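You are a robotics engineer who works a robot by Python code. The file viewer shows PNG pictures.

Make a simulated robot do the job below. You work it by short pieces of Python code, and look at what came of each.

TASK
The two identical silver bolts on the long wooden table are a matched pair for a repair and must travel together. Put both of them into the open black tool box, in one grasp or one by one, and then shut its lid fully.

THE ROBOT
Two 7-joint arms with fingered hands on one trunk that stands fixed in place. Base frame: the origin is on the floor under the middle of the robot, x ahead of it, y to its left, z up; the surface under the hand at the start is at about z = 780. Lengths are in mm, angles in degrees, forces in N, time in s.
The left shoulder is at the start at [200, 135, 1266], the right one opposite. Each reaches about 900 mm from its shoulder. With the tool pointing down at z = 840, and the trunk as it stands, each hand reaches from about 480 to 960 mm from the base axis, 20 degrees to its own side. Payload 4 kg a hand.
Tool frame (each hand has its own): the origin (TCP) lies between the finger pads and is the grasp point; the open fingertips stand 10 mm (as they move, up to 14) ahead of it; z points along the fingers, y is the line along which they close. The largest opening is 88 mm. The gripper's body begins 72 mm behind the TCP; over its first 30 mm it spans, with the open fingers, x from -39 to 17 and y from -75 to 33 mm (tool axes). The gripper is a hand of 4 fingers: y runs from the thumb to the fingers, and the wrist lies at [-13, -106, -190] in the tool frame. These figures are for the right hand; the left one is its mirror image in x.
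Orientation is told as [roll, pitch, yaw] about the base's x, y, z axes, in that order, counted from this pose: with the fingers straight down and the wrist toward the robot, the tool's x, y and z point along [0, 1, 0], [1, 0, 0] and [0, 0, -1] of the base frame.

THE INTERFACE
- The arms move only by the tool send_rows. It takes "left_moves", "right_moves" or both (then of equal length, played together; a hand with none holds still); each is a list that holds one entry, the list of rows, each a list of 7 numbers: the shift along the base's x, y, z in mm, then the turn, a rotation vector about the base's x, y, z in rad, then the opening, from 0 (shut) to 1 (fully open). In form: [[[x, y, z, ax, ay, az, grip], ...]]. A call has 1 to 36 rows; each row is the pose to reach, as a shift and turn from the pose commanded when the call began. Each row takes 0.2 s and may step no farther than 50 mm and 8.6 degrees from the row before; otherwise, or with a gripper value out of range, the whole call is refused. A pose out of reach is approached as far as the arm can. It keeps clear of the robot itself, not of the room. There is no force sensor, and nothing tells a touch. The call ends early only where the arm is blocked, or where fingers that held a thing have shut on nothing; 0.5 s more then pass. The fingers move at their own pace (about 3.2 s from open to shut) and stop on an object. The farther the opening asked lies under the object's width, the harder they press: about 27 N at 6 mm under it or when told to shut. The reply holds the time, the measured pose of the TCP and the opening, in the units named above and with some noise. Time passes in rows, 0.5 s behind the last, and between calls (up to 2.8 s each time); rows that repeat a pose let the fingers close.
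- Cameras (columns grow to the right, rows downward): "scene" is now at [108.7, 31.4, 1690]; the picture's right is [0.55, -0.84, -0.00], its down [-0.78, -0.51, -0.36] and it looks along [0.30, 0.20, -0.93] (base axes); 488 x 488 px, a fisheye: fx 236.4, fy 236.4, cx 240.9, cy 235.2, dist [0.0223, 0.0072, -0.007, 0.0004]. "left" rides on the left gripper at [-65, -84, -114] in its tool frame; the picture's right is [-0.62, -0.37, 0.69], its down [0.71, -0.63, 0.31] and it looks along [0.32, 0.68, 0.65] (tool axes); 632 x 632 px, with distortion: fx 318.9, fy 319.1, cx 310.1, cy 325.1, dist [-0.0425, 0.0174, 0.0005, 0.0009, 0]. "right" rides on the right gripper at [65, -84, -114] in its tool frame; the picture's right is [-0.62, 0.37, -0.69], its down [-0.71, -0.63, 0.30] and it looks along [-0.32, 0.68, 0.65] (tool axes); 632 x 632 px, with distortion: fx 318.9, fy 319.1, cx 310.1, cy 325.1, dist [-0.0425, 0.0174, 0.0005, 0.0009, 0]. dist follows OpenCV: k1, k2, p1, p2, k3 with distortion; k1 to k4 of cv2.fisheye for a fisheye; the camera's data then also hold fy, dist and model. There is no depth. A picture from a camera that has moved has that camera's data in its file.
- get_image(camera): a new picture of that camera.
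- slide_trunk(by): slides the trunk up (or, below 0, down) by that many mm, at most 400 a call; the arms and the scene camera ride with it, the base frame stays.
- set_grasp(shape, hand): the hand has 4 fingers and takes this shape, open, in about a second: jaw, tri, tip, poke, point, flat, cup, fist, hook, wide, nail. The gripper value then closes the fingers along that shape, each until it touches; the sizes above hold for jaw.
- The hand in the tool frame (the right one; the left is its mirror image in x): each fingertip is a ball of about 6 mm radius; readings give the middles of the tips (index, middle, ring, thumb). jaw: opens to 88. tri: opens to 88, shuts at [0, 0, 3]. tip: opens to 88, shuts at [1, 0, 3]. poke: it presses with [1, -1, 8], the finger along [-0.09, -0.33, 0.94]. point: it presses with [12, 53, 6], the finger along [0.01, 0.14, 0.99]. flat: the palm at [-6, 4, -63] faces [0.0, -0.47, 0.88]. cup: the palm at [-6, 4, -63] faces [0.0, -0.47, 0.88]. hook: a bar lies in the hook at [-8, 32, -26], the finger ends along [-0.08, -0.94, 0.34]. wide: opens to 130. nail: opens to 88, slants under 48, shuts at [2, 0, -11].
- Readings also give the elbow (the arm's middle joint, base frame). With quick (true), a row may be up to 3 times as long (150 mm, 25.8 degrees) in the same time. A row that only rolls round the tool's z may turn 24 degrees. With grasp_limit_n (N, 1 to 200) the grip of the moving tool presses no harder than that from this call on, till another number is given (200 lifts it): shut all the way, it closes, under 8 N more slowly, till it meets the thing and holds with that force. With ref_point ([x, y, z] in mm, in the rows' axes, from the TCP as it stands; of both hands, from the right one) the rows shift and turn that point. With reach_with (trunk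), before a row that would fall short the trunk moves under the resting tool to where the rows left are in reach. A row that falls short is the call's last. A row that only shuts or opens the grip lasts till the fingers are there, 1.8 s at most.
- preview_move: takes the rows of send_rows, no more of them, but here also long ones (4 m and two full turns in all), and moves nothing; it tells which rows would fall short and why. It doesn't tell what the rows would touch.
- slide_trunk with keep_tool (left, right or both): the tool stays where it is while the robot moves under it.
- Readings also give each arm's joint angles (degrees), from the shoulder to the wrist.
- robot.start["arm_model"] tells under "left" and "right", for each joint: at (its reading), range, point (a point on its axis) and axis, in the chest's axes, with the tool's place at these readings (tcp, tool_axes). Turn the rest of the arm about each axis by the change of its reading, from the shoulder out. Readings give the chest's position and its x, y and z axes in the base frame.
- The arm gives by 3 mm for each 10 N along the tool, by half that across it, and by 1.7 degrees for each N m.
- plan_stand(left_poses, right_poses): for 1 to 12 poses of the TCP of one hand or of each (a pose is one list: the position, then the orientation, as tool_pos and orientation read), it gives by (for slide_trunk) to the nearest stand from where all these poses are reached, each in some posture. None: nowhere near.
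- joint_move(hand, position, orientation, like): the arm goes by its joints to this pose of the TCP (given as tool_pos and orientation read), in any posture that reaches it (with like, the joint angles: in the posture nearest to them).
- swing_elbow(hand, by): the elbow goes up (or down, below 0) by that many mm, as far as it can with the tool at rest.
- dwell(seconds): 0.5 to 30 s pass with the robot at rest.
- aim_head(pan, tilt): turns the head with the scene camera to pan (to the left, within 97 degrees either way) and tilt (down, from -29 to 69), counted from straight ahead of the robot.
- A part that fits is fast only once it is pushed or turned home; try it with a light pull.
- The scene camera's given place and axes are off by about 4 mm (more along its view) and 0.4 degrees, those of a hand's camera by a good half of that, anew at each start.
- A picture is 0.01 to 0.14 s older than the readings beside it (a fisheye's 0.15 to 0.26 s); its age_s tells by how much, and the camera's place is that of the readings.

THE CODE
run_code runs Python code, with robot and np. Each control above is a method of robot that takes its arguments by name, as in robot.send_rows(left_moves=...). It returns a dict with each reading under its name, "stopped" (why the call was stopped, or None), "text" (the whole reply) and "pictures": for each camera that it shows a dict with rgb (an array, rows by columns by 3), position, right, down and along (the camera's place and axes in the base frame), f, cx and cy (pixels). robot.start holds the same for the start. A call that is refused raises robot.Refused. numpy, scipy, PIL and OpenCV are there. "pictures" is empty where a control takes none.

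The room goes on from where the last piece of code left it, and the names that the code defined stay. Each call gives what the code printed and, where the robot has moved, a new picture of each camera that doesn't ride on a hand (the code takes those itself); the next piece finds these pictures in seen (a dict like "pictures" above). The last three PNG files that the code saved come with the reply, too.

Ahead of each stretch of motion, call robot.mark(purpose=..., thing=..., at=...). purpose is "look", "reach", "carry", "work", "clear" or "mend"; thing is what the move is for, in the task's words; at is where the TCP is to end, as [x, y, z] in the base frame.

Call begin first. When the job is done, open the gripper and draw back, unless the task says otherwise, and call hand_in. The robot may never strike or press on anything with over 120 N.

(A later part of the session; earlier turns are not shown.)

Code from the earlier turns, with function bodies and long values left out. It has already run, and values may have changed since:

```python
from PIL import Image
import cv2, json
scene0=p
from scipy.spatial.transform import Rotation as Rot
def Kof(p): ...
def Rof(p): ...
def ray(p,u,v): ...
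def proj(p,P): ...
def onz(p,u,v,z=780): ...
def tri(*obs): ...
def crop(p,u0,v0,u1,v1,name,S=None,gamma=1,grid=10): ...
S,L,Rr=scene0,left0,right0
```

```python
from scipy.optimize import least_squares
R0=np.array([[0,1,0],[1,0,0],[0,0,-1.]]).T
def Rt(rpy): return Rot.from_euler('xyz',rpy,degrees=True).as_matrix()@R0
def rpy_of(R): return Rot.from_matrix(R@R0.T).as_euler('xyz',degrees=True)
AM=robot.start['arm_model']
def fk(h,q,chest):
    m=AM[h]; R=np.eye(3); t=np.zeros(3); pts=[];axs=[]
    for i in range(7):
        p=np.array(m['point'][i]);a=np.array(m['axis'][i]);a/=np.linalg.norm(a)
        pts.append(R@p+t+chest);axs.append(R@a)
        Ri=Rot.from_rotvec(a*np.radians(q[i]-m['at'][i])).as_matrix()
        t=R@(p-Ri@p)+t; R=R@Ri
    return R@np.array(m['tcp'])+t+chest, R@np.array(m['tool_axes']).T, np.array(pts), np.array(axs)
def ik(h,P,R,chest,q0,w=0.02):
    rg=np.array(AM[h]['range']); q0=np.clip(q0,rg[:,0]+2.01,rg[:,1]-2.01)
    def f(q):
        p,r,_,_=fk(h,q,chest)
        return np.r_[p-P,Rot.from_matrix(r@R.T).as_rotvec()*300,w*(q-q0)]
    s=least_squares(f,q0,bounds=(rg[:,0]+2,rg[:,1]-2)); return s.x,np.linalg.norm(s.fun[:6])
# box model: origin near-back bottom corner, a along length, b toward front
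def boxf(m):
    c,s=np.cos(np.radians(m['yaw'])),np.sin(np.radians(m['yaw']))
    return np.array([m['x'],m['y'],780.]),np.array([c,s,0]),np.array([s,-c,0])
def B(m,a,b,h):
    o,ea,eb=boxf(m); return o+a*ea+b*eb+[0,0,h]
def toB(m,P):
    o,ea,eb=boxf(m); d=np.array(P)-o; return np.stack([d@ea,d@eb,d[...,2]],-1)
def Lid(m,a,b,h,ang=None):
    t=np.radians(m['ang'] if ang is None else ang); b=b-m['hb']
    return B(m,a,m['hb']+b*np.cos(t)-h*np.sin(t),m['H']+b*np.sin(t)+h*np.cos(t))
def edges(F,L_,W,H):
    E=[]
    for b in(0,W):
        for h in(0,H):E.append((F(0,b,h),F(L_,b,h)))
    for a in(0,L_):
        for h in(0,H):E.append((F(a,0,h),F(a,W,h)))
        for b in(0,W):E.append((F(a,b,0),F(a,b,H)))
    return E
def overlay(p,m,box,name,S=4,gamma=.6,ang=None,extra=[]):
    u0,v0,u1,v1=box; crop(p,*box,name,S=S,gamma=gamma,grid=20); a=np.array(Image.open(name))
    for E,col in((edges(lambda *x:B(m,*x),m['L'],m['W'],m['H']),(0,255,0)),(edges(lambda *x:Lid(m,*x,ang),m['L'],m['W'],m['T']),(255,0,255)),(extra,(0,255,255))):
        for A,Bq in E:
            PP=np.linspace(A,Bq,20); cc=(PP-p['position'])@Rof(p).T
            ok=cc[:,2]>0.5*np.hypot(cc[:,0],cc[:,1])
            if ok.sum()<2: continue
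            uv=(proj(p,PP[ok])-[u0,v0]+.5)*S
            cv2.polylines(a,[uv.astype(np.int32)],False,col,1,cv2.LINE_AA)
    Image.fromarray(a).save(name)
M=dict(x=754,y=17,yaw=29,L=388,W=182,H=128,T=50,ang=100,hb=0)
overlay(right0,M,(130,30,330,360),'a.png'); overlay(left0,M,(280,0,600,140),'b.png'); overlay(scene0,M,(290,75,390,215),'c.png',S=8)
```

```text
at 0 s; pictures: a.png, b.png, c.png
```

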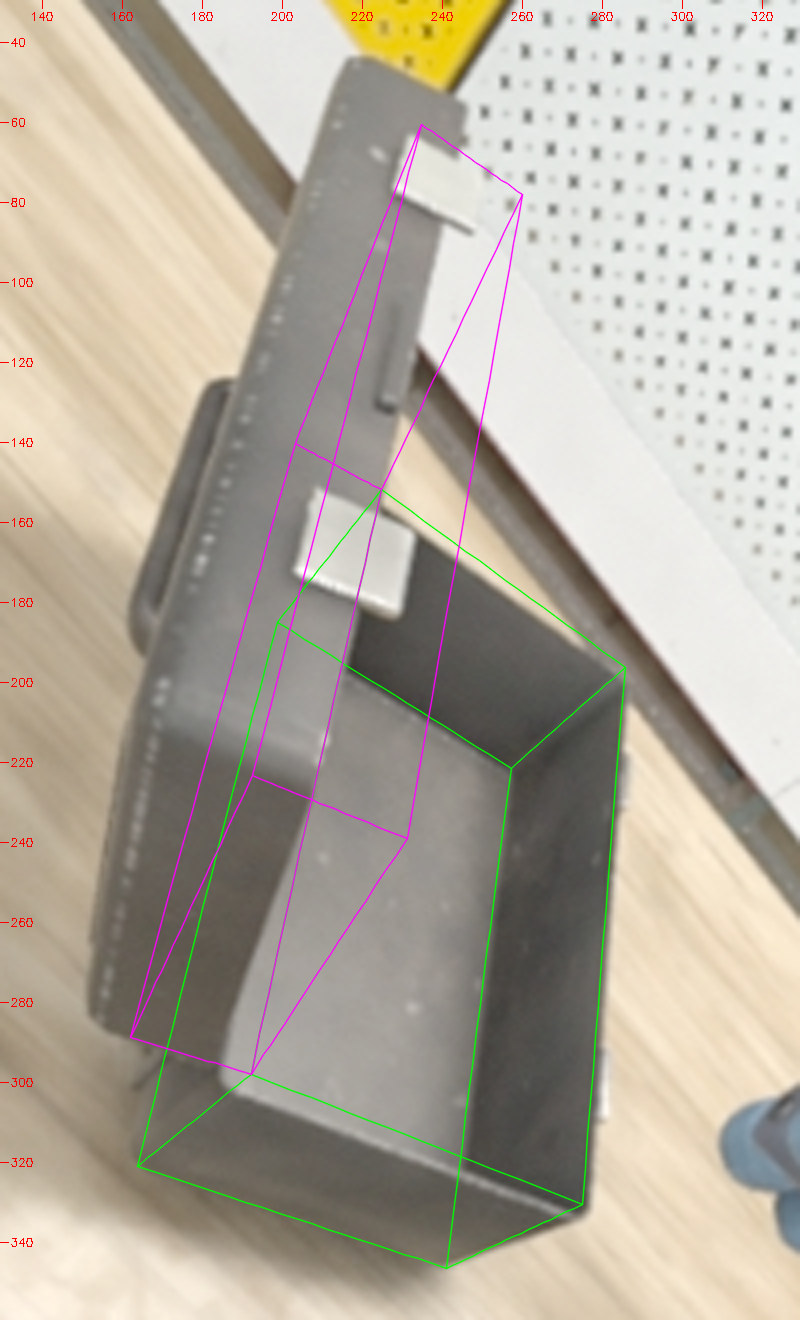

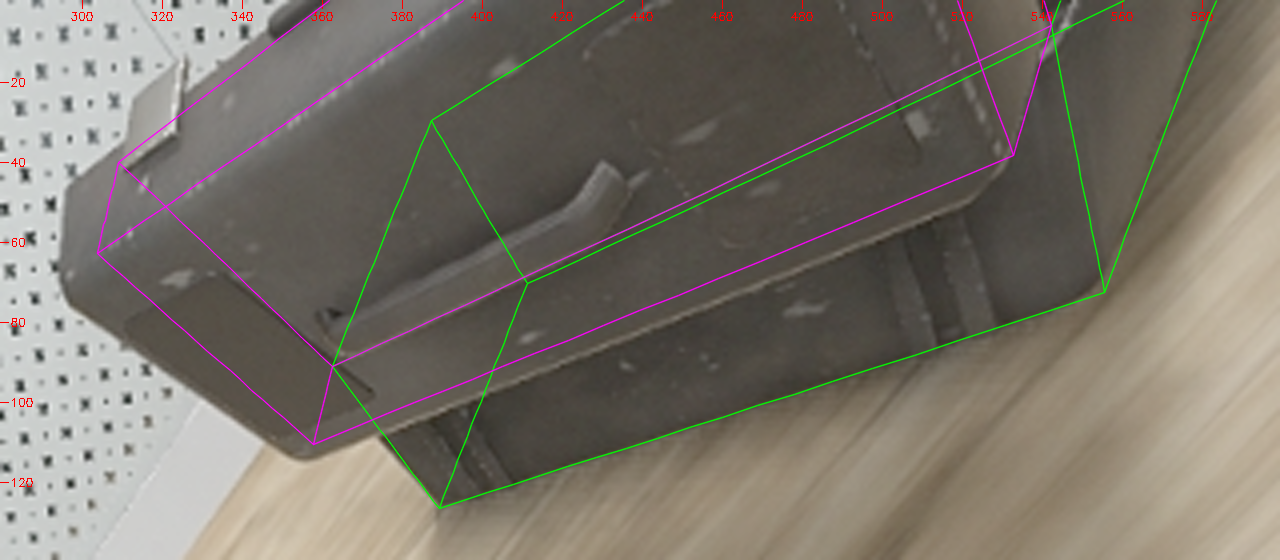

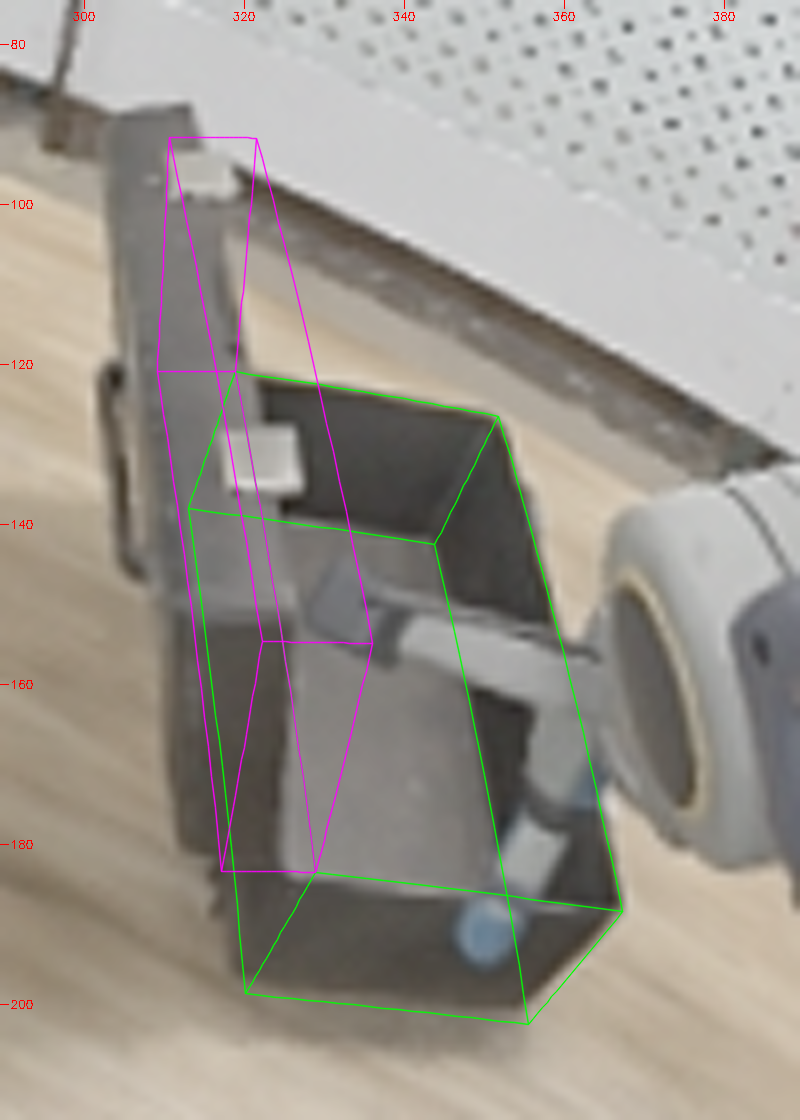

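```python
keys=list(M.keys())
obs=[(Rr,'B',(0,1,1),(276.5,334)),(S,'B',(0,1,1),(367.5,188)),(Rr,'B',(1,1,1),(286.5,198.5)),(S,'B',(1,1,1),(352,126.5)),
(Rr,'B',(0,1,0),(241,346.5)),(Rr,'B',(0,0,0),(163,320.5)),(L,'B',(0,0,0),(555,72)),(L,'B',(1,0,0),(389,126.5)),(Rr,'B',(1,1,0),(257.5,222)),
(Rr,'L',(0,1,0),(209.5,222)),(S,'L',(0,1,0),(326.5,151.5)),(Rr,'L',(0,1,1),(168,206)),(S,'L',(0,1,1),(310.5,151)),(Rr,'L',(1,1,0),(247,53)),(S,'L',(1,1,0),(313.3,87.2)),(L,'L',(1,1,0),(295.5,46)),(Rr,'L',(1,1,1),(216,39)),(L,'L',(1,1,1),(292,72)),(L,'L',(1,0,1),(353,117)),(Rr,'L',(0,0,1),(150,286)),(L,'L',(0,0,1),(529,47)),(Rr,'L',(0,0,0),(184,298))]
def fres(x):
    m=dict(zip(keys,x));r=[]
    for p,k,(a,b,h),uv in obs:
        P=B(m,a*m['L'],b*m['W'],h*m['H']) if k=='B' else Lid(m,a*m['L'],b*m['W'],h*m['T'])
        r+=list(proj(p,P)[0]-uv)
    return np.array(r)
s_=least_squares(fres,[M[k] for k in keys]);M=dict(zip(keys,s_.x));print({k:round(v,1) for k,v in M.items()},s_.fun.reshape(-1,2).T)
overlay(right0,M,(130,30,330,360),'a.png'); overlay(left0,M,(280,0,600,140),'b.png')
def Rg(yaw,tilt_y=0,tilt_x=0): # tilt about tool y, tool x
    return Rt([0,0,yaw])@Rot.from_euler('y',tilt_y,degrees=True).as_matrix()@Rot.from_euler('x',tilt_x,degrees=True).as_matrix()
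def pose(P,R): return [float(v) for v in list(P)+list(rpy_of(R))]
for name,ps in [('b2',[pose([450,749,778],Rg(104))]),('b1',[pose([838,410,778],Rg(-49))]),('b1 t15',[pose([838,410,778],Rg(-49,15))]),('b1 t25',[pose([838,410,778],Rg(-49,25))]),('b1 131',[pose([838,410,778],Rg(131))]),('box',[pose(B(M,125,75,10),Rg(25))])]:
    print(name,np.array(ps),robot.plan_stand(left_poses=ps)['text'])
```

```text
{'x': np.float64(749.8), 'y': np.float64(18.5), 'yaw': np.float64(29.4), 'L': np.float64(390.3), 'W': np.float64(192.2), 'H': np.float64(123.8), 'T': np.float64(51.1), 'ang': np.float64(104.6), 'hb': np.float64(-12.7)} [[-0.1  0.8 -0.4  0.3  2.5 -1.2  2.  -0.3  1.   1.9  1.4 -1.7  2.7  0.3  0.8  2.6  2.4  2.   1.1  0.5  1.8 -0.7]
 [-1.1  1.5 -0.4  0.6  1.5  1.4  1.5  1.8  0.1 -1.   0.1 -1.2  1.3  1.6  0.8  3.2 -2.1  2.2 -0.2 -0.9 -1.2 -4.4]]
b2 [[450. 749. 778.   0.   0. 104.]] by: -300.0
b1 [[838. 410. 778.   0.   0. -49.]] by: None
b1 t15 [[838. 410. 778.  15.   0. -49.]] by: -300.0
b1 t25 [[838. 410. 778.  25.   0. -49.]] by: -300.0
b1 131 [[838. 410. 778.   0.   0. 131.]] by: None
box [[895.6  14.4 790.    0.    0.   25. ]] by: -300.0
at 0 s; pictures: scene, a.png, b.png
```

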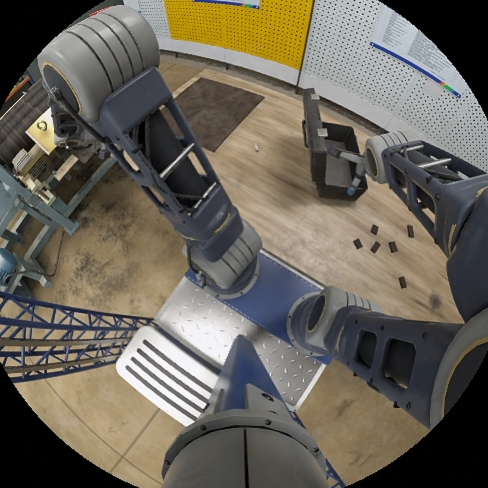

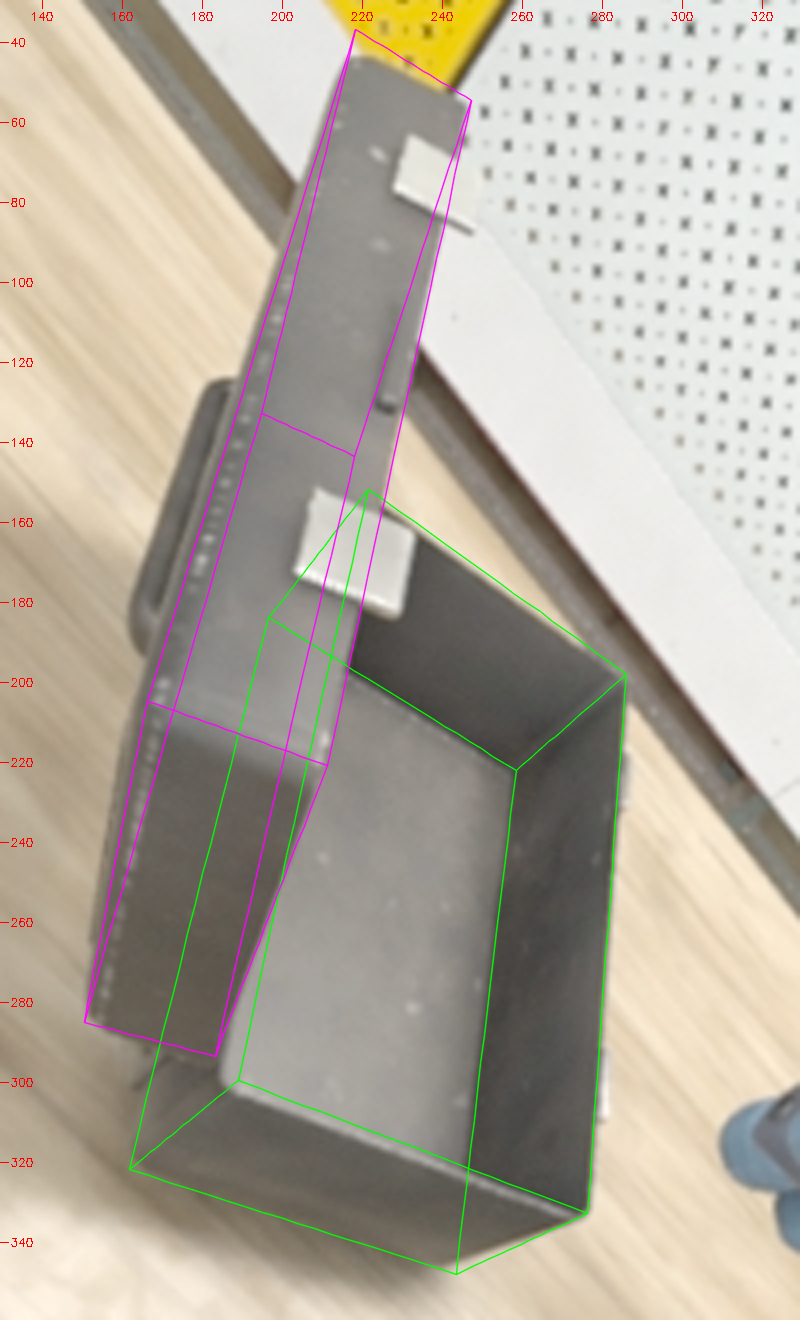

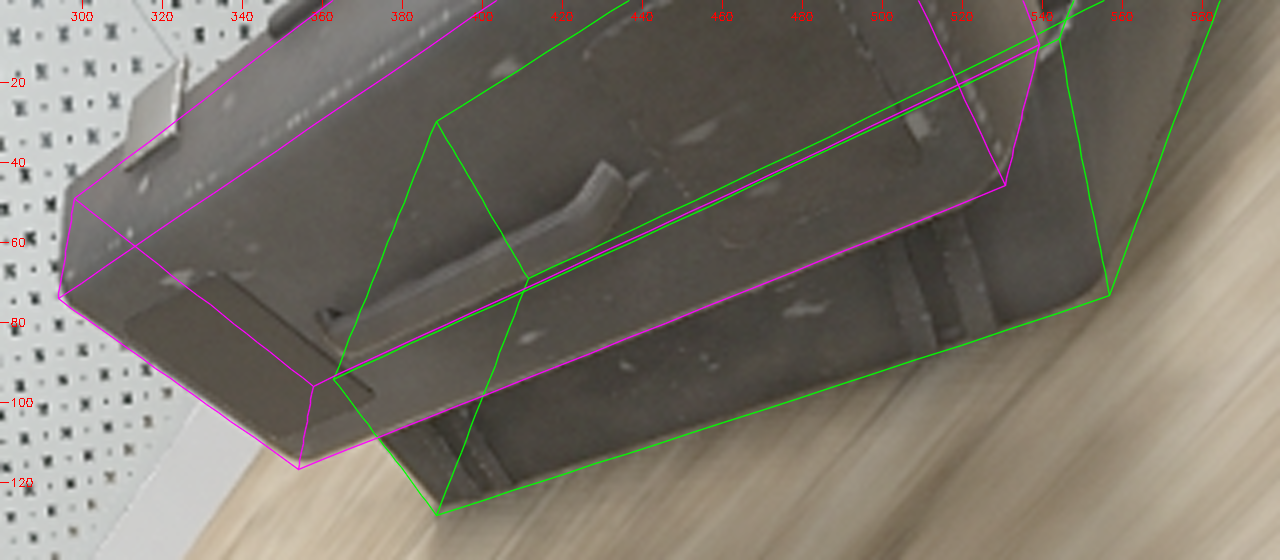

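```python
chest0=np.array(robot.start['chest position'])
pl=np.array(AM['left']['point']);print('upper',np.linalg.norm(pl[3]-pl[1]),'fore',np.linalg.norm(pl[5]-pl[3]))
def sdbox(P,lo,hi):
    d=np.maximum(np.array(lo)-P,P-np.array(hi)); return np.linalg.norm(np.maximum(d,0),axis=-1)+np.minimum(d.max(-1),0)
def toL(m,P,ang):
    Q=toB(m,P);t=np.radians(ang);b=Q[...,1]-m['hb'];h=Q[...,2]-m['H']
    return np.stack([Q[...,0],m['hb']+b*np.cos(t)+h*np.sin(t),-b*np.sin(t)+h*np.cos(t)],-1)
def sd_scene(P,m,ang=None):
    Q=toB(m,P);L_,W,H=m['L'],m['W'],m['H']
    d=np.min([sdbox(Q,(0,0,0),(7,W,H)),sdbox(Q,(L_-7,0,0),(L_,W,H)),sdbox(Q,(0,0,0),(L_,7,H)),sdbox(Q,(0,W-7,0),(L_,W,H))],0)
    Ql=toL(m,P,m['ang'] if ang is None else ang)
    dl=np.minimum(sdbox(Ql,(0,0,0),(L_,W,m['T'])),sdbox(Ql,(55,W-2,-15),(100,W+6,30)))
    return d,dl
def hand_spheres(h,P,R):
    sg=-1 if h=='left' else 1
    s=[([2,18,-15],12),([2,-18,-15],12),([2,35,-45],14),([-10,45,-15],14),([-25,45,-15],14),([-25,35,-50],15),([0,-40,-50],14),([-10,10,-75],32),([-10,-40,-90],36),([-13,-64,-134],45),([-13,-106,-190],55),([65,-84,-114],20),([35,-80,-135],15)]
    return np.array([P+R@(np.array(c)*[sg,1,1]) for c,_ in s]),np.array([r for _,r in s],float)
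def arm_spheres(h,q,chest):
    P,R,pts,_=fk(h,q,chest);C,r=hand_spheres(h,P,R)
    F=np.linspace(pts[5],pts[3],8)[1:]
    return np.r_[C,F],np.r_[r,np.linspace(48,60,7)]
qL0=np.array(robot.start['left_joint angles'])
for dz in(-150,-200,-250,-300):
    ch=chest0+[0,0,dz];sh=ch+pl[1]
    out=[]
    for n,P,R in[('b2',[450,749,778],Rg(104)),('b1 15',[838,410,778],Rg(-49,15)),('b1 22',[838,410,778],Rg(-49,22)),('b1 30',[838,410,778],Rg(-49,30)),('box',B(M,90,90,5),Rg(35,0,-15))]:
        w=np.array(P)+R@[13,-106,-190];out.append((n,round(np.linalg.norm(w-sh))))
    print(dz,out)
ch=chest0+[0,0,-220]
res=[]
for a in(60,75,90,105,120):
  for b in(70,85,100,115,130):
    for yaw in(10,20,30,40,50):
      for tx in(0,-10,-20,-30):
        P=B(M,a,b,5);R=Rg(yaw,0,tx);C,r=hand_spheres('left',P,R);w=C[9];sh=ch+pl[1];D=np.linalg.norm(w-sh)
        if D>665: continue
        u=(w-sh)/D;x=(363**2-321**2+D*D)/(2*D);up=np.array([0,0,1.])-u*u[2];up/=np.linalg.norm(up);el=sh+u*x+up*np.sqrt(363**2-x*x)
        C=np.r_[C,np.linspace(w,el,8)[1:]];r=np.r_[r,np.linspace(48,60,7)]
        d,dl=sd_scene(C,M);res.append((round(min((d-r).min(),(dl-r).min()),1),a,b,yaw,tx,round(D),int((d-r).argmin()),round((d-r).min()),round((dl-r).min())))
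res.sort(reverse=True)
for tx in(0,-10,-20,-30): print(*[x for x in res if x[4]==tx][:5],sep='\n')
```

```text
upper 362.34011646517973 fore 321.7306948365356
-150 [('b2', 591), ('b1 15', 652), ('b1 22', 632), ('b1 30', 611), ('box', 612)]
-200 [('b2', 580), ('b1 15', 642), ('b1 22', 621), ('b1 30', 599), ('box', 600)]
-250 [('b2', 574), ('b1 15', 636), ('b1 22', 615), ('b1 30', 592), ('box', 592)]
-300 [('b2', 572), ('b1 15', 634), ('b1 22', 612), ('b1 30', 588), ('box', 587)]
(np.float64(-9.4), 105, 70, 40, 0, 651, 13, -9, -5)
(np.float64(-10.0), 105, 85, 30, 0, 654, 13, -10, -3)
(np.float64(-11.2), 105, 70, 50, 0, 659, 13, -11, 2)
(np.float64(-11.8), 120, 85, 30, 0, 665, 13, -8, -12)
(np.float64(-11.8), 105, 85, 40, 0, 661, 13, -12, 4)
(np.float64(-20.1), 120, 70, 30, -10, 642, 13, -20, -12)
(np.float64(-20.5), 120, 85, 20, -10, 644, 13, -21, -13)
(np.float64(-21.7), 120, 100, 10, -10, 649, 11, -22, -16)
(np.float64(-22.1), 120, 70, 40, -10, 651, 13, -22, -1)
(np.float64(-22.2), 120, 85, 30, -10, 652, 13, -22, -2)
(np.float64(-27.0), 60, 130, 40, -20, 651, 8, -27, 81)
(np.float64(-27.0), 60, 115, 40, -20, 640, 8, -27, 74)
(np.float64(-27.0), 60, 100, 40, -20, 628, 8, -27, 66)
(np.float64(-27.0), 60, 85, 40, -20, 617, 8, -27, 58)
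(np.float64(-27.0), 60, 70, 40, -20, 606, 8, -27, 48)
(np.float64(-15.9), 60, 130, 40, -30, 650, 8, -16, 92)
(np.float64(-15.9), 60, 115, 40, -30, 638, 8, -16, 84)
(np.float64(-15.9), 60, 100, 40, -30, 626, 8, -16, 76)
(np.float64(-15.9), 60, 85, 40, -30, 615, 8, -16, 70)
(np.float64(-15.9), 60, 70, 40, -30, 604, 8, -16, 62)
at 0 s; pictures: none, as the robot has not moved
```

```python
for dz in(-150,-200):
 ch=chest0+[0,0,dz]
 res=[]
 for a in(45,60,75,90,105):
  for b in(55,70,85,100,115):
    for yaw in(10,20,30,40,50):
      for tx in(0,5,10,15,20):
        P=B(M,a,b,5);R=Rg(yaw,0,tx);C,r=hand_spheres('left',P,R);w=C[10];sh=ch+pl[1];D=np.linalg.norm(w-sh)
        if D>668: continue
        u=(w-sh)/D;x=(363**2-321**2+D*D)/(2*D);up=np.array([0,0,1.])-u*u[2];up/=np.linalg.norm(up);el=sh+u*x+up*np.sqrt(363**2-x*x)
        C=np.r_[C,np.linspace(w,el,8)[1:]];r=np.r_[r,np.linspace(48,60,7)]
        d,dl=sd_scene(C,M);res.append((float(round(min((d-r).min(),(dl-r).min()),1)),a,b,yaw,tx,round(D),int((d-r).argmin()),round((d-r).min()),round((dl-r).min())))
 res.sort(reverse=True);print(dz)
 for tx in(0,5,10,15,20): print(*[x for x in res if x[4]==tx][:4],sep='\n')
print(fk('left',qL0,chest0)[2], np.array(robot.start['left_tool_pos'])+Rg(0)@[13,-106,-190])
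```

```text
-150
(-7.9, 105, 100, 30, 0, 639, 9, -8, 41)
(-7.9, 105, 85, 30, 0, 628, 9, -8, 32)
(-7.9, 105, 70, 30, 0, 618, 9, -8, 23)
(-7.9, 105, 55, 30, 0, 608, 9, -8, 14)
(5.1, 105, 85, 30, 5, 638, 9, 5, 24)
(5.1, 105, 70, 30, 5, 628, 9, 5, 14)
(4.1, 105, 70, 50, 5, 650, 9, 4, 32)
(3.8, 105, 70, 40, 5, 638, 9, 4, 25)
(14.5, 105, 85, 30, 10, 649, 11, 15, 14)
(14.1, 105, 70, 40, 10, 646, 5, 15, 14)
(9.1, 105, 70, 50, 10, 656, 4, 9, 19)
(6.8, 105, 70, 30, 10, 639, 9, 11, 7)
(13.1, 90, 85, 30, 15, 650, 11, 15, 13)
(11.5, 90, 70, 40, 15, 645, 5, 15, 11)
(9.8, 90, 85, 40, 15, 655, 11, 10, 18)
(8.5, 105, 85, 40, 15, 666, 11, 10, 8)
(13.6, 75, 85, 40, 20, 655, 11, 14, 15)
(11.2, 75, 85, 30, 20, 651, 11, 13, 11)
(10.5, 75, 85, 50, 20, 659, 11, 10, 19)
(8.3, 75, 70, 40, 20, 644, 9, 14, 8)
-200
(-7.9, 105, 100, 30, 0, 630, 9, -8, 40)
(-7.9, 105, 85, 30, 0, 619, 9, -8, 31)
(-7.9, 105, 70, 30, 0, 608, 9, -8, 22)
(-7.9, 105, 55, 30, 0, 598, 9, -8, 13)
(5.1, 105, 85, 30, 5, 629, 9, 5, 23)
(5.1, 105, 70, 30, 5, 619, 9, 5, 13)
(4.1, 105, 70, 50, 5, 642, 9, 4, 31)
(3.8, 105, 70, 40, 5, 629, 9, 4, 24)
(14.1, 105, 85, 30, 10, 641, 11, 15, 14)
(13.9, 105, 70, 40, 10, 638, 5, 15, 14)
(9.1, 105, 70, 50, 10, 648, 4, 9, 18)
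(6.6, 105, 100, 20, 10, 645, 11, 7, 13)
(12.6, 90, 85, 30, 15, 642, 11, 15, 13)
(11.2, 90, 70, 40, 15, 638, 5, 15, 11)
(9.8, 90, 85, 40, 15, 648, 11, 10, 18)
(8.1, 90, 70, 50, 15, 644, 5, 8, 15)
(13.6, 75, 85, 40, 20, 648, 11, 14, 15)
(10.6, 75, 85, 30, 20, 644, 11, 13, 11)
(10.5, 75, 85, 50, 20, 652, 11, 10, 18)
(8.1, 90, 85, 50, 20, 662, 11, 10, 8)
[[ 199.9  135.4 1116.4]
 [ 199.8  135.3 1266.4]
 [ 202.9  164.8 1370.4]
 [ 209.2  269.  1603. ]
 [ 206.2  369.9 1562.8]
 [ 198.6  532.2 1418.4]
 [ 240.8  532.3 1362.6]] [ 200.5  533.3 1418.2]
at 0 s; pictures: none, as the robot has not moved
```

```python
print(toL(M,np.array([[936.2,244,993.5],[790.3,163.5,1005.4]]),M['ang']))
def lidaxes(m,ang):
    o,ea,eb=boxf(m);t=np.radians(ang);Z=np.array([0,0,1.])
    return ea,eb*np.cos(t)+Z*np.sin(t),-eb*np.sin(t)+Z*np.cos(t)
def Rlid(m,ang,sy,tau,tx=0):
    ea,eb,n=lidaxes(m,ang);y=sy*eb;z=-n*np.cos(np.radians(tau))+ea*np.sin(np.radians(tau))
    return np.array([np.cross(y,z),y,z]).T@Rot.from_euler('x',tx,degrees=True).as_matrix()
qR0=np.array(robot.start['right_joint angles'])
ch=chest0+[0,0,-180]
for h,q0 in(('left',np.array([10,55,0,60,0,20,0.])),('right',np.array([-10,55,0,60,0,20,0.]))):
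  for sy in(1,-1):
    for tau in(15,30,45):
        q=q0.copy();print(h,sy,tau)
        for ang in np.linspace(0,M['ang'],9):
            P=Lid(M,150,96,75,ang);R=Rlid(M,ang,sy,tau);q,e=ik(h,P,R,ch,q)
            pts=fk(h,q,ch)[2]
            if ang in(0,M['ang']) or abs(ang-M['ang']/2)<1: print('   ',round(ang),P,q,round(e,1),'D',round(np.linalg.norm(pts[5]-pts[1])),'w',pts[5],'el',pts[3])
```

```text
[[273.   97.4  66.9]
 [106.3 109.2  65.2]]
left 1 15
    0 [927.6   8.4 978.8] [  7.1  63.3  31.6  48.4  -4.6  40.1 -62.8] 0.0 D 651 w [ 843.5   82.7 1165.4] el [ 535.6  157.5 1220.6]
    52 [ 877.9   96.9 1035.7] [  52.3   92.6   89.8   83.5   -0.1   17.6 -101.5] 0.0 D 557 w [ 741.5  263.9 1066. ] el [ 449.   397.8 1070.4]
    105 [825.4 190.2 990.1] [  54.9  116.    84.8   70.6   51.8   66.5 -150.7] 0.0 D 598 w [717.6 306.3 840.7] el [415.7 377.8 925.6]
left 1 30
    0 [927.6   8.4 978.8] [  8.8  57.   32.1  66.1 -21.9  18.7 -53.3] 0.0 D 611 w [ 802.6   59.6 1149.5] el [ 518.1  164.7 1256.9]
    52 [ 877.9   96.9 1035.7] [ 54.6  95.1  90.4  94.6 -42.7  -3.5 -70.3] 0.0 D 517 w [ 706.7  229.9 1056.2] el [ 437.9  406.6 1054.7]
    105 [825.4 190.2 990.1] [  58.2  112.8   76.8   83.3 -106.3  -64.2    2.9] 0.0 D 558 w [684.3 269.9 844.7] el [403.8 396.1 939.3]
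left 1 45
    0 [927.6   8.4 978.8] [ -4.2  50.4   9.2  77.9 -35.6  -3.6 -33.4] 0.0 D 576 w [ 766.6   39.3 1122. ] el [ 499.5  107.5 1288. ]
    52 [ 877.9   96.9 1035.7] [ 22.   50.6  21.2 101.9 -39.2 -64.5 -21.1] 0.0 D 487 w [ 681.4  190.7 1039.5] el [ 483.1  235.4 1288.8]
    105 [825.4 190.2 990.1] [  34.4   80.1   31.2   92.2  -47.9 -109.1   -5.2] 0.0 D 526 w [661.3 226.4 851.6] el [ 508.1  323.1 1117.5]
left -1 15
    0 [927.6   8.4 978.8] [-22.5  79.4 -34.2  12.5  -2.9  98.4 134.9] 71.1 D 684 w [ 842.6  -88.2 1155. ] el [ 540.2   16.9 1122.7]
    52 [ 877.9   96.9 1035.7] [ -8.   44.9 -14.6  68.7  21.7  51.6 117.9] 0.0 D 604 w [ 786.3  134.6 1229.6] el [ 477.9  105.5 1316.7]
    105 [825.4 190.2 990.1] [40.7 53.6 26.  94.8 77.6 44.5 44.2] 0.0 D 516 w [ 673.3  335.2 1047.3] el [ 445.1  325.  1273.9]
left -1 30
    0 [927.6   8.4 978.8] [-24.8  81.1 -33.1  12.5 -12.6  93.7 144.8] 45.9 D 684 w [ 834.2 -115.9 1134.1] el [ 535.8    2.2 1111.7]
    52 [ 877.9   96.9 1035.7] [ -4.2  74.1  -9.4   4.    5.3  86.3 144.2] 90.0 D 682 w [ 859.9   90.1 1252.3] el [ 555.8  115.  1150.2]
    105 [825.4 190.2 990.1] [ 24.9  91.8  53.7   4.   10.9  76.8 106.3] 175.5 D 682 w [ 825.2  405.7 1052.6] el [ 538.5  259.7 1053.6]
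left -1 45
    0 [927.6   8.4 978.8] [-19.3  84.9  50.7  12.5  75.  -97.9 -20.1] 26.2 D 684 w [ 825.3 -141.  1103.1] el [ 531.1  -10.9 1095.3]
    52 [ 877.9   96.9 1035.7] [ -6.9  76.8  79.8   4.   82.9 -84.8 -16.1] 106.7 D 682 w [ 856.7   32.9 1238.9] el [ 545.1   56.5 1162.7]
    105 [825.4 190.2 990.1] [ 21.6  91.6 145.    4.   89.4 -70.  -53. ] 210.1 D 682 w [ 838.5  374.8 1086.2] el [ 543.3  248.7 1106.9]
right 1 15
    0 [927.6   8.4 978.8] [-29.9  66.8 -35.3  43.2  -2.6  53.7  87.2] 0.0 D 660 w [ 822.3   70.7 1159. ] el [ 507.8   17.7 1200.9]
    52 [ 877.9   96.9 1035.7] [-57.7  83.  -67.7  49.7 -27.2  61.  113. ] 0.0 D 648 w [ 722.8  247.6 1062.1] el [ 420.9  150.7 1116.2]
    105 [825.4 190.2 990.1] [-46.6 110.3 -87.   12.5 -50.7  95.3 108.7] 12.3 D 684 w [688.4 279.9 847.3] el [458.6  85.  959.7]
right 1 30
    0 [927.6   8.4 978.8] [-40.2  64.1 -49.6  64.9  16.1  29.1  85.4] 0.0 D 614 w [ 783.5   48.8 1137. ] el [ 473.6   59.6 1222.4]
    52 [ 877.9   96.9 1035.7] [-67.3  95.7 -92.3  69.    1.1  35.7 111.9] 0.0 D 603 w [ 692.5  210.6 1048.6] el [ 372.1  182.1 1052. ]
    105 [825.4 190.2 990.1] [-62.9 116.  -96.7  47.3 -41.2  70.1 129.8] 0.0 D 653 w [671.2 248.6 847.8] el [380.9 138.8 932.4]
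right 1 45
    0 [927.6   8.4 978.8] [ -9.5  52.5  12.2  78.   83.1 -34.  -10.5] 0.0 D 576 w [ 750.9   30.5 1104.2] el [ 501.9  -76.5 1277.5]
    52 [ 877.9   96.9 1035.7] [-34.4  58.1  -2.7  81.1  62.2 -74.8  -8.5] 0.0 D 565 w [ 672.7  169.7 1028.6] el [ 469.1   47.8 1245.8]
    105 [825.4 190.2 990.1] [ -48.    83.4  -21.    66.    50.7 -101.1  -27.4] 0.0 D 611 w [654.1 202.6 856.1] el [ 451.6  125.6 1093.8]
right -1 15
    0 [927.6   8.4 978.8] [   0.7   78.8   31.9   12.5    8.2   87.2 -118.1] 55.5 D 684 w [ 879.1 -106.3 1160.2] el [ 559.6 -119.7 1125.5]
    52 [ 877.9   96.9 1035.7] [ -24.7   71.8    5.8   12.5  -18.9   82.8 -104. ] 1.1 D 684 w [ 803.8  150.4 1233.4] el [ 519.7   16.3 1164.2]
    105 [825.4 190.2 990.1] [-46.8  87.9 -19.8  12.5 -47.4  85.6 -85.3] 7.8 D 684 w [ 684.5  346.2 1046.3] el [ 456.5  120.  1065.2]
right -1 30
    0 [927.6   8.4 978.8] [   2.3   80.    31.8   12.5   14.8   81.2 -128.7] 20.6 D 684 w [ 880.9 -125.2 1146.9] el [ 560.6 -129.8 1118.4]
    52 [ 877.9   96.9 1035.7] [ -21.8   52.     4.5   54.6  -15.2   49.6 -109.6] 0.0 D 638 w [ 770.2  116.9 1223.9] el [ 483.4  -18.  1279.1]
    105 [825.4 190.2 990.1] [-55.7  71.5 -27.9  52.  -47.2  58.6 -79.1] 0.0 D 644 w [ 658.   316.3 1049.7] el [ 412.6  146.4 1169.7]
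right -1 45
    0 [927.6   8.4 978.8] [ -9.7  74.7 -41.5  34.4 -83.2 -82.9  22.6] 0.0 D 671 w [ 870.2 -145.4 1121.9] el [ 553.7  -99.  1155. ]
    52 [ 877.9   96.9 1035.7] [ -52.2   62.1  -66.9   70.9 -102.1  -51.5    8.6] 0.0 D 597 w [ 744.8   77.6 1207. ] el [ 426.   101.5 1242.1]
    105 [825.4 190.2 990.1] [ -76.3   96.2  -94.2   71.  -124.1  -38.6   35.9] 0.0 D 597 w [ 635.1  272.7 1056.7] el [ 320.7  204.9 1050.3]
at 0 s; pictures: none, as the robot has not moved
```

```python
from scipy.spatial.transform import RotationSpline
from scipy.interpolate import PchipInterpolator, CubicSpline
ST={}
def upd(r,show=True):
    ST.update({k:v for k,v in r.items() if k not in('pictures','text')})
    if show: print({k:r.get(k) for k in('stopped','time','left_tool_pos','left_orientation','left_opening','left_fingertips','left_joint angles','left_elbow','right_tool_pos','chest position')})
    return r
def cur(h): return np.array(ST[h+'_tool_pos'],float),Rt(ST[h+'_orientation'])
def sample(wps,n=None,vmax=42,wmax=7.5,ramp=2.0):
    """smooth path through (P,R,grip) waypoints -> list of poses (without the first)"""
    Ps=np.array([w[0] for w in wps],float);Rs=Rot.from_matrix([w[1] for w in wps]);G=np.array([w[2] for w in wps],float)
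    d=np.maximum(np.linalg.norm(np.diff(Ps,axis=0),axis=1)/vmax,np.degrees((Rs[1:]*Rs[:-1].inv()).magnitude())/wmax)+1e-6
    t=np.r_[0,np.cumsum(d)];fp=PchipInterpolator(t,Ps);fg=PchipInterpolator(t,G)
    fv=PchipInterpolator(t,(Rs*Rs[0].inv()).as_rotvec());fr=lambda x:Rot.from_rotvec(fv(x))*Rs[0]
    tt=np.linspace(0,t[-1],600);RR=fr(tt)
    ds=np.maximum(np.linalg.norm(np.diff(fp(tt),axis=0),axis=1)/vmax,np.degrees((RR[1:]*RR[:-1].inv()).magnitude())/wmax)+1e-9
    s=np.r_[0,np.cumsum(ds)]
    if n is None: n=int(np.ceil(s[-1]+ramp))
    k=np.arange(n);v=np.minimum(1,np.minimum(k+1,n-k)/(ramp+1));u=np.cumsum(v)/v.sum()*s[-1]
    ts=np.interp(u,s,tt)
    return [(fp(x),fr(x).as_matrix(),float(np.clip(fg(x),0,1))) for x in ts]
CMD={}
def rows(h,poses):
    P0,R0_=CMD[h][:2]
    return [[[*map(float,P-P0),*map(float,Rot.from_matrix(R@R0_.T).as_rotvec()),float(g)] for P,R,g in poses]]
def send(left=None,right=None,**kw):
    a={}
    if left: a['left_moves']=rows('left',left)
    if right: a['right_moves']=rows('right',right)
    r=upd(robot.send_rows(**a,**kw))
    for h,p in(('left',left),('right',right)):
        if p: CMD[h]=p[-1] if not r['stopped'] else (*cur(h),p[-1][2])
    if r['stopped']: print(r['text'])
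    return r
def pic(c): return robot.get_image(camera=c)['pictures'][c]
robot.mark(purpose='reach',thing='silver bolt near the table edge',at=[450,749,780])
r=upd(robot.slide_trunk(by=-180))
r=upd(robot.set_grasp(shape='nail',hand='left'));print(r['text'])
CMD['left']=(*cur('left'),1.);CMD['right']=(*cur('right'),1.)
pl_=sample([CMD['left'],(np.array([450,745,860.]),Rg(104),0.40)])
pr_=sample([CMD['right'],(np.array([500,-350,1098.]),Rg(-40),1.)],n=len(pl_))
print(len(pl_),robot.preview_move(left_moves=rows('left',pl_),right_moves=rows('right',pr_))['text'])
```

```text
{'stopped': None, 'time': 2.8, 'left_tool_pos': [306.3, 518.9, 1047.5], 'left_orientation': [0.0, 0.1, 0.0], 'left_opening': 87.8, 'left_fingertips': [[-4.2, 48.2, 1.9], [9.4, 50.1, 3.0], [23.3, 49.8, -0.5], [0.2, -49.7, 1.6]], 'left_joint angles': [83.8, 15.9, -7.3, 115.9, 46.9, 59.3, -119.7], 'left_elbow': [210.9, 269.1, 1423.7], 'right_tool_pos': [508.9, -29.2, 1098.8], 'chest position': [201.8, 0.3, 1085.0]}
{'stopped': None, 'time': 3.6, 'left_tool_pos': [306.3, 518.8, 1047.2], 'left_orientation': [0.0, 0.1, 0.0], 'left_opening': 86.2, 'left_fingertips': [[-0.1, 48.0, 1.8], [7.1, -1.8, -37.9], [21.3, -5.8, -42.8], [0.2, -49.7, 1.6]], 'left_joint angles': [83.8, 15.9, -7.3, 115.9, 47.0, 59.3, -119.8], 'left_elbow': [210.9, 269.1, 1423.7], 'right_tool_pos': [508.9, -29.4, 1098.4], 'chest position': [201.7, 0.3, 1084.9]}
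time: 3.6
left_tool_pos: [306.3, 518.8, 1047.2]
left_orientation: [0.0, 0.1, 0.0]
left_opening: 86.2
left_shape: nail
left_fingertips: [[-0.1, 48.0, 1.8], [7.1, -1.8, -37.9], [21.3, -5.8, -42.8], [0.2, -49.7, 1.6]]
left_joint angles: [83.8, 15.9, -7.3, 115.9, 47.0, 59.3, -119.8]
left_elbow: [210.9, 269.1, 1423.7]
right_tool_pos: [508.9, -29.4, 1098.4]
right_orientation: [0.0, 0.1, 0.0]
right_opening: 87.8
right_shape: jaw
right_fingertips: [[4.1, 49.5, 1.2], [-9.1, 50.3, 2.7], [-22.5, 49.8, -0.1], [0.7, -50.0, 0.6]]
right_joint angles: [-9.6, -15.7, 12.3, 140.6, -27.2, 22.4, 44.8]
right_elbow: [138.0, -137.1, 1442.8]
trunk travel left (down, up): [-541.0, 229.0]
chest position: [201.7, 0.3, 1084.9]
chest axes: [[1.0, 0.0, -0.0009], [0.0, 1.0, -0.0004], [0.0009, 0.0004, 1.0]]
head pan, tilt: [33.1, 68.8]
16 every row is in reach
left fingertips at the last pose, as now bent (base frame): [[437.0, 792.0, 859.0], [442.0, 741.0, 899.0], [429.0, 734.0, 904.0], [460.0, 697.0, 860.0]]
right fingertips at the last pose, as now bent (base frame): [[541.0, -378.0, 1097.0], [533.0, -389.0, 1096.0], [524.0, -400.0, 1099.0], [462.0, -318.0, 1098.0]]
at 4 s; pictures: scene
```

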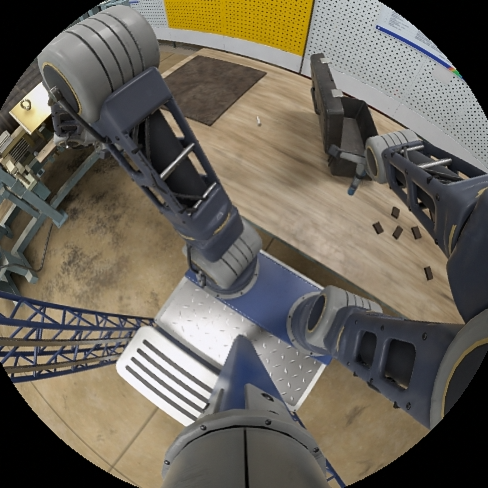

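```python
scene1=seen['scene'];left1=pic('left');right1=pic('right')
crop(left1,0,0,632,632,'a.png',S=2,grid=50);crop(right1,0,0,632,632,'b.png',S=2,grid=50,gamma=.7)
print(proj(left1,[[471,754.6,788],[418,741,785],[821,396,788],[864,433,785]]))
u,v=proj(left1,[445,748,786])[0].astype(int);crop(left1,u-35,v-35,u+35,v+35,'c.png')
```

```text
[[297.6 430.6]
 [316.8 455.5]
 [346.8 172.1]
 [327.3 181.8]]
at 4 s; pictures: a.png, b.png, c.png
```

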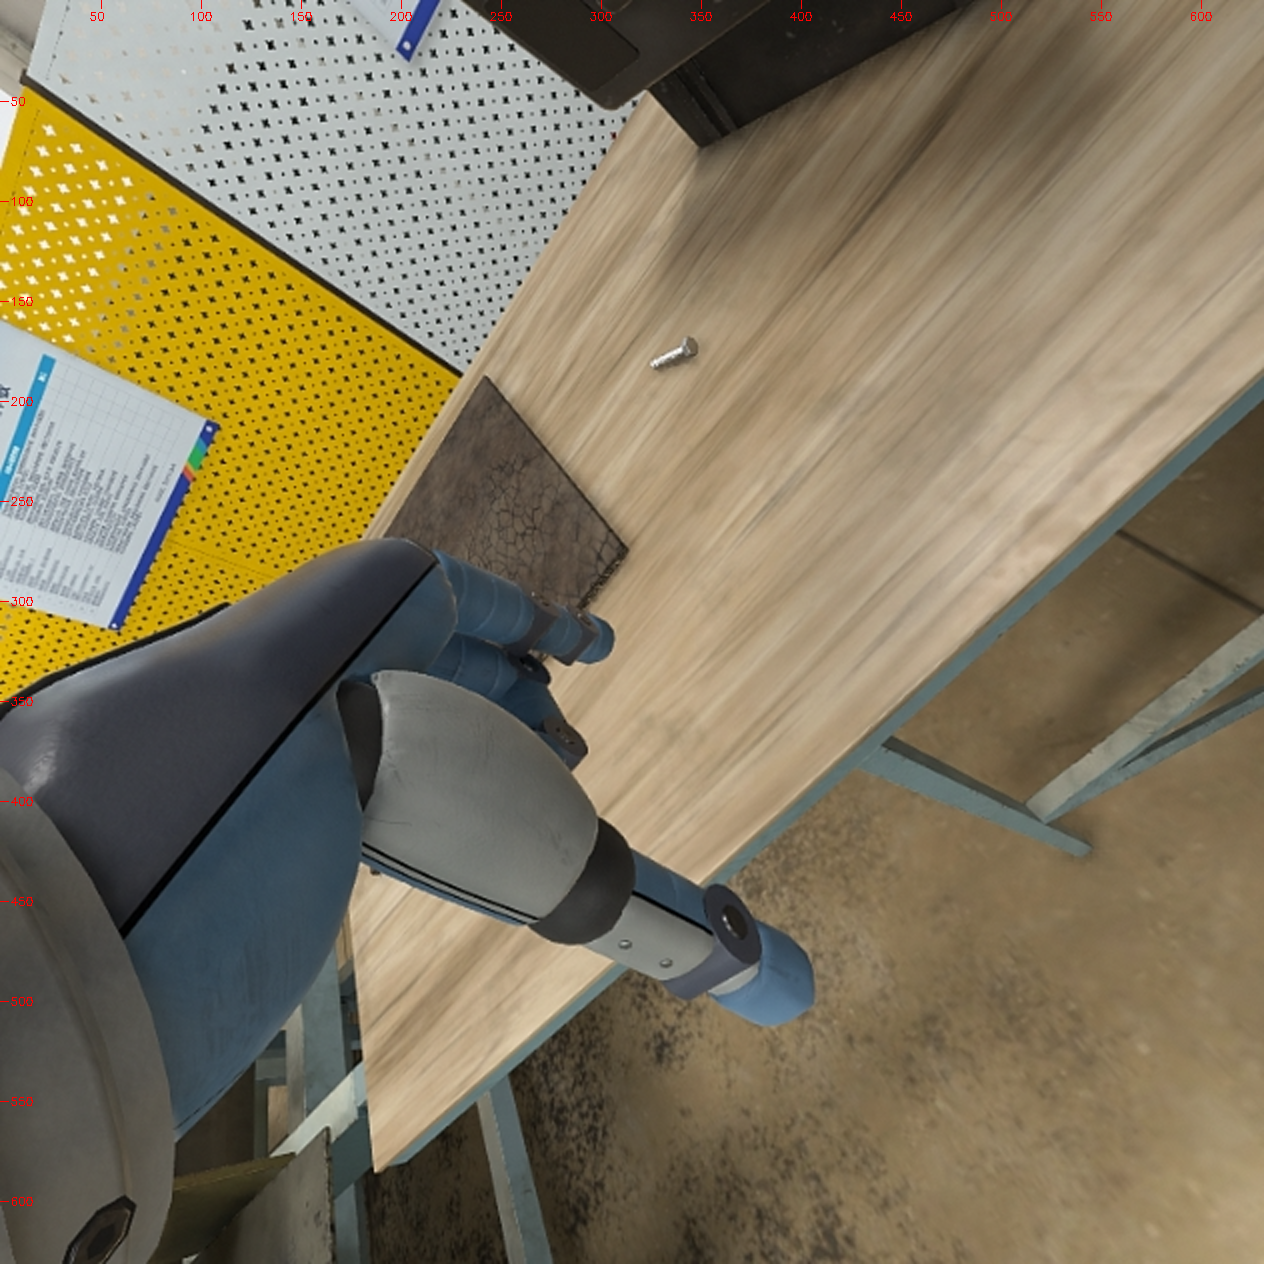

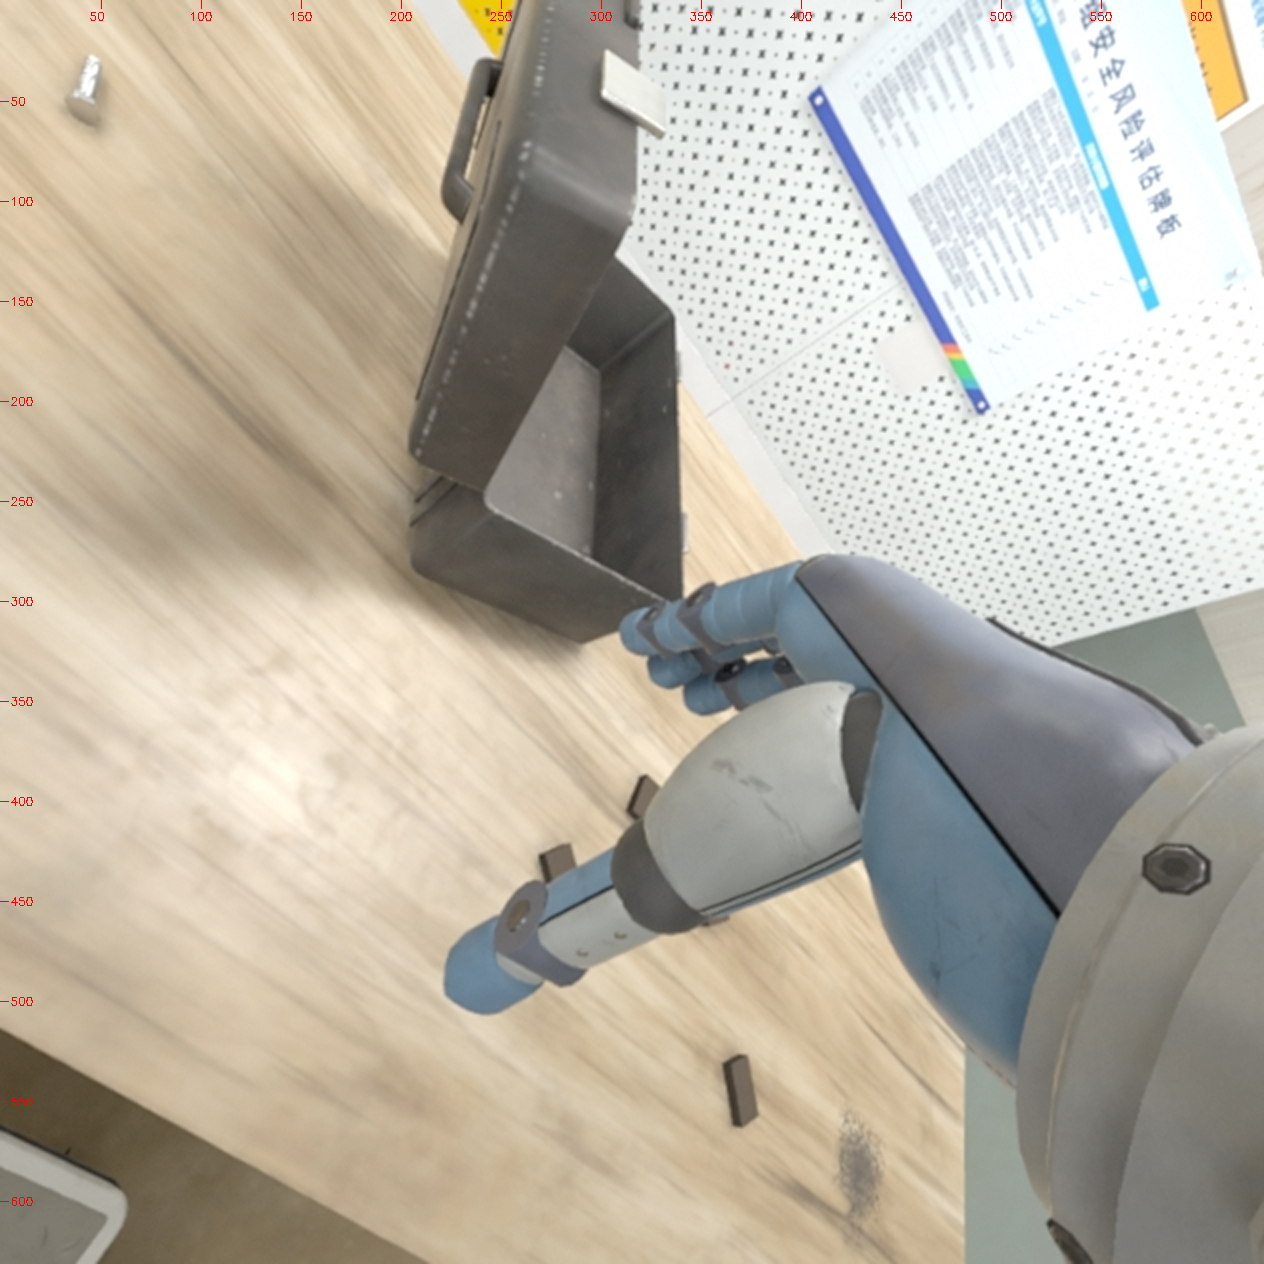

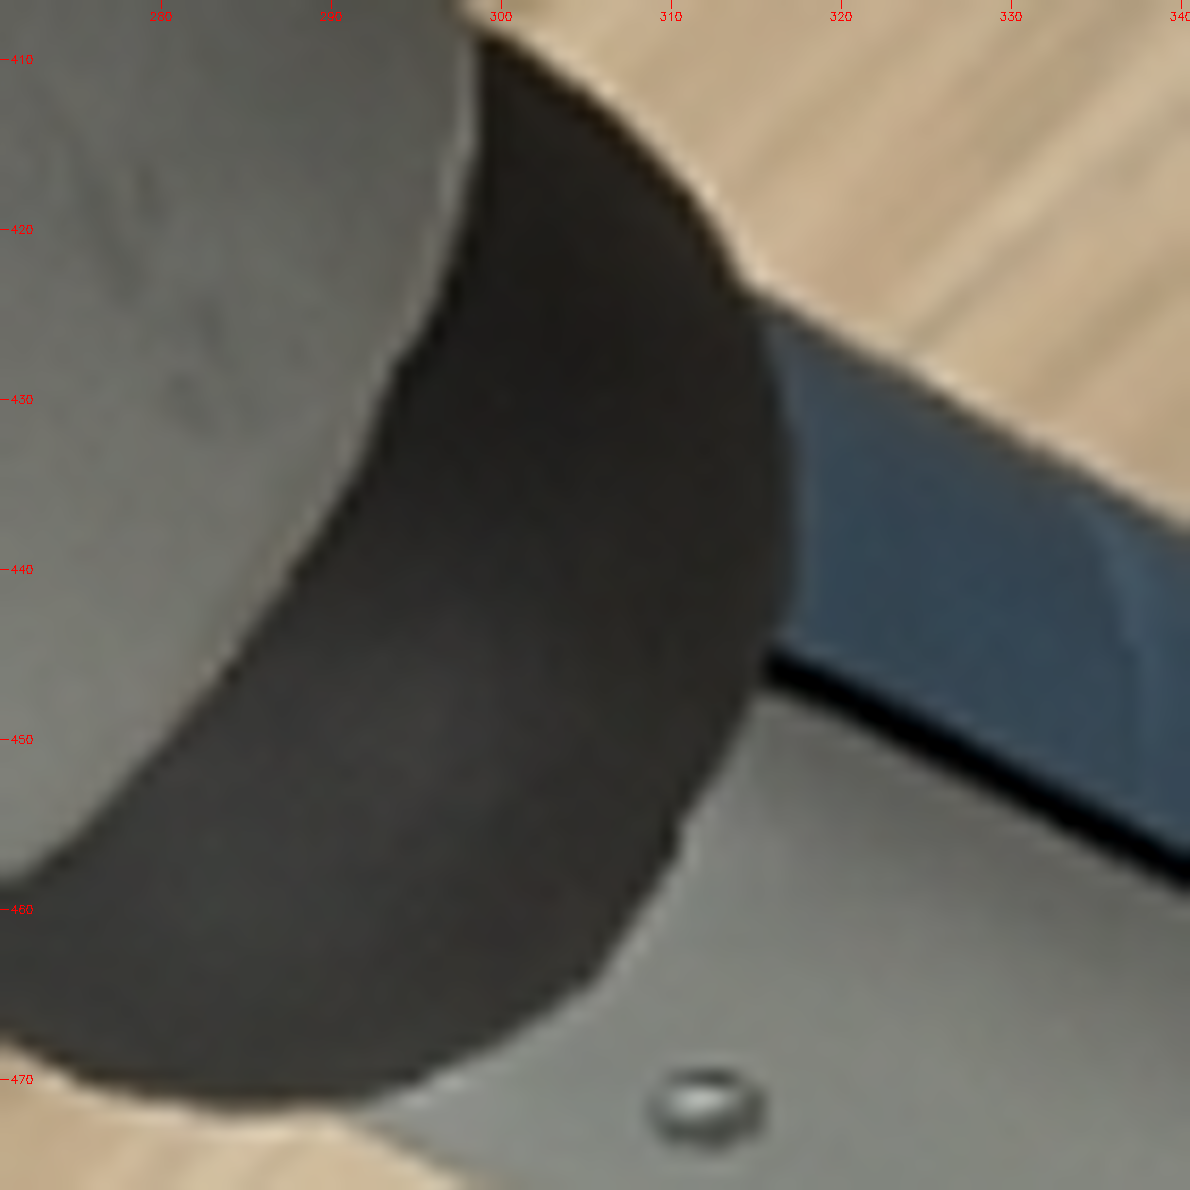

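```python
pl_=sample([CMD['left'],(np.array([450,747,845.]),Rg(104),0.32)])
pr_=sample([CMD['right'],(np.array([500,-350,1098.]),Rg(-25),1.)],n=len(pl_))
robot.mark(purpose='reach',thing='silver bolt near the table edge',at=[450,747,845])
r=send(left=pl_,right=pr_)
left2=pic('left')
crop(left2,0,0,632,632,'a.png',S=2,grid=50)
u,v=proj(left2,[445,748,786])[0].astype(int);print(u,v);crop(left2,u-70,v-70,u+70,v+70,'c.png')
```

```text
{'stopped': None, 'time': 8.1, 'left_tool_pos': [446.7, 746.4, 845.9], 'left_orientation': [0.1, 0.0, 104.0], 'left_opening': 28.4, 'left_fingertips': [[-0.3, 19.6, -11.0], [7.7, -3.0, -39.5], [21.0, -5.8, -46.7], [-1.4, -21.0, -12.5]], 'left_joint angles': [54.1, 58.7, -14.3, 79.8, 137.8, -20.0, -97.5], 'left_elbow': [385.6, 403.1, 1242.3], 'right_tool_pos': [500.2, -351.0, 1096.9], 'chest position': [202.0, 0.3, 1084.8]}
387 401
at 8 s; pictures: scene, a.png, c.png
```

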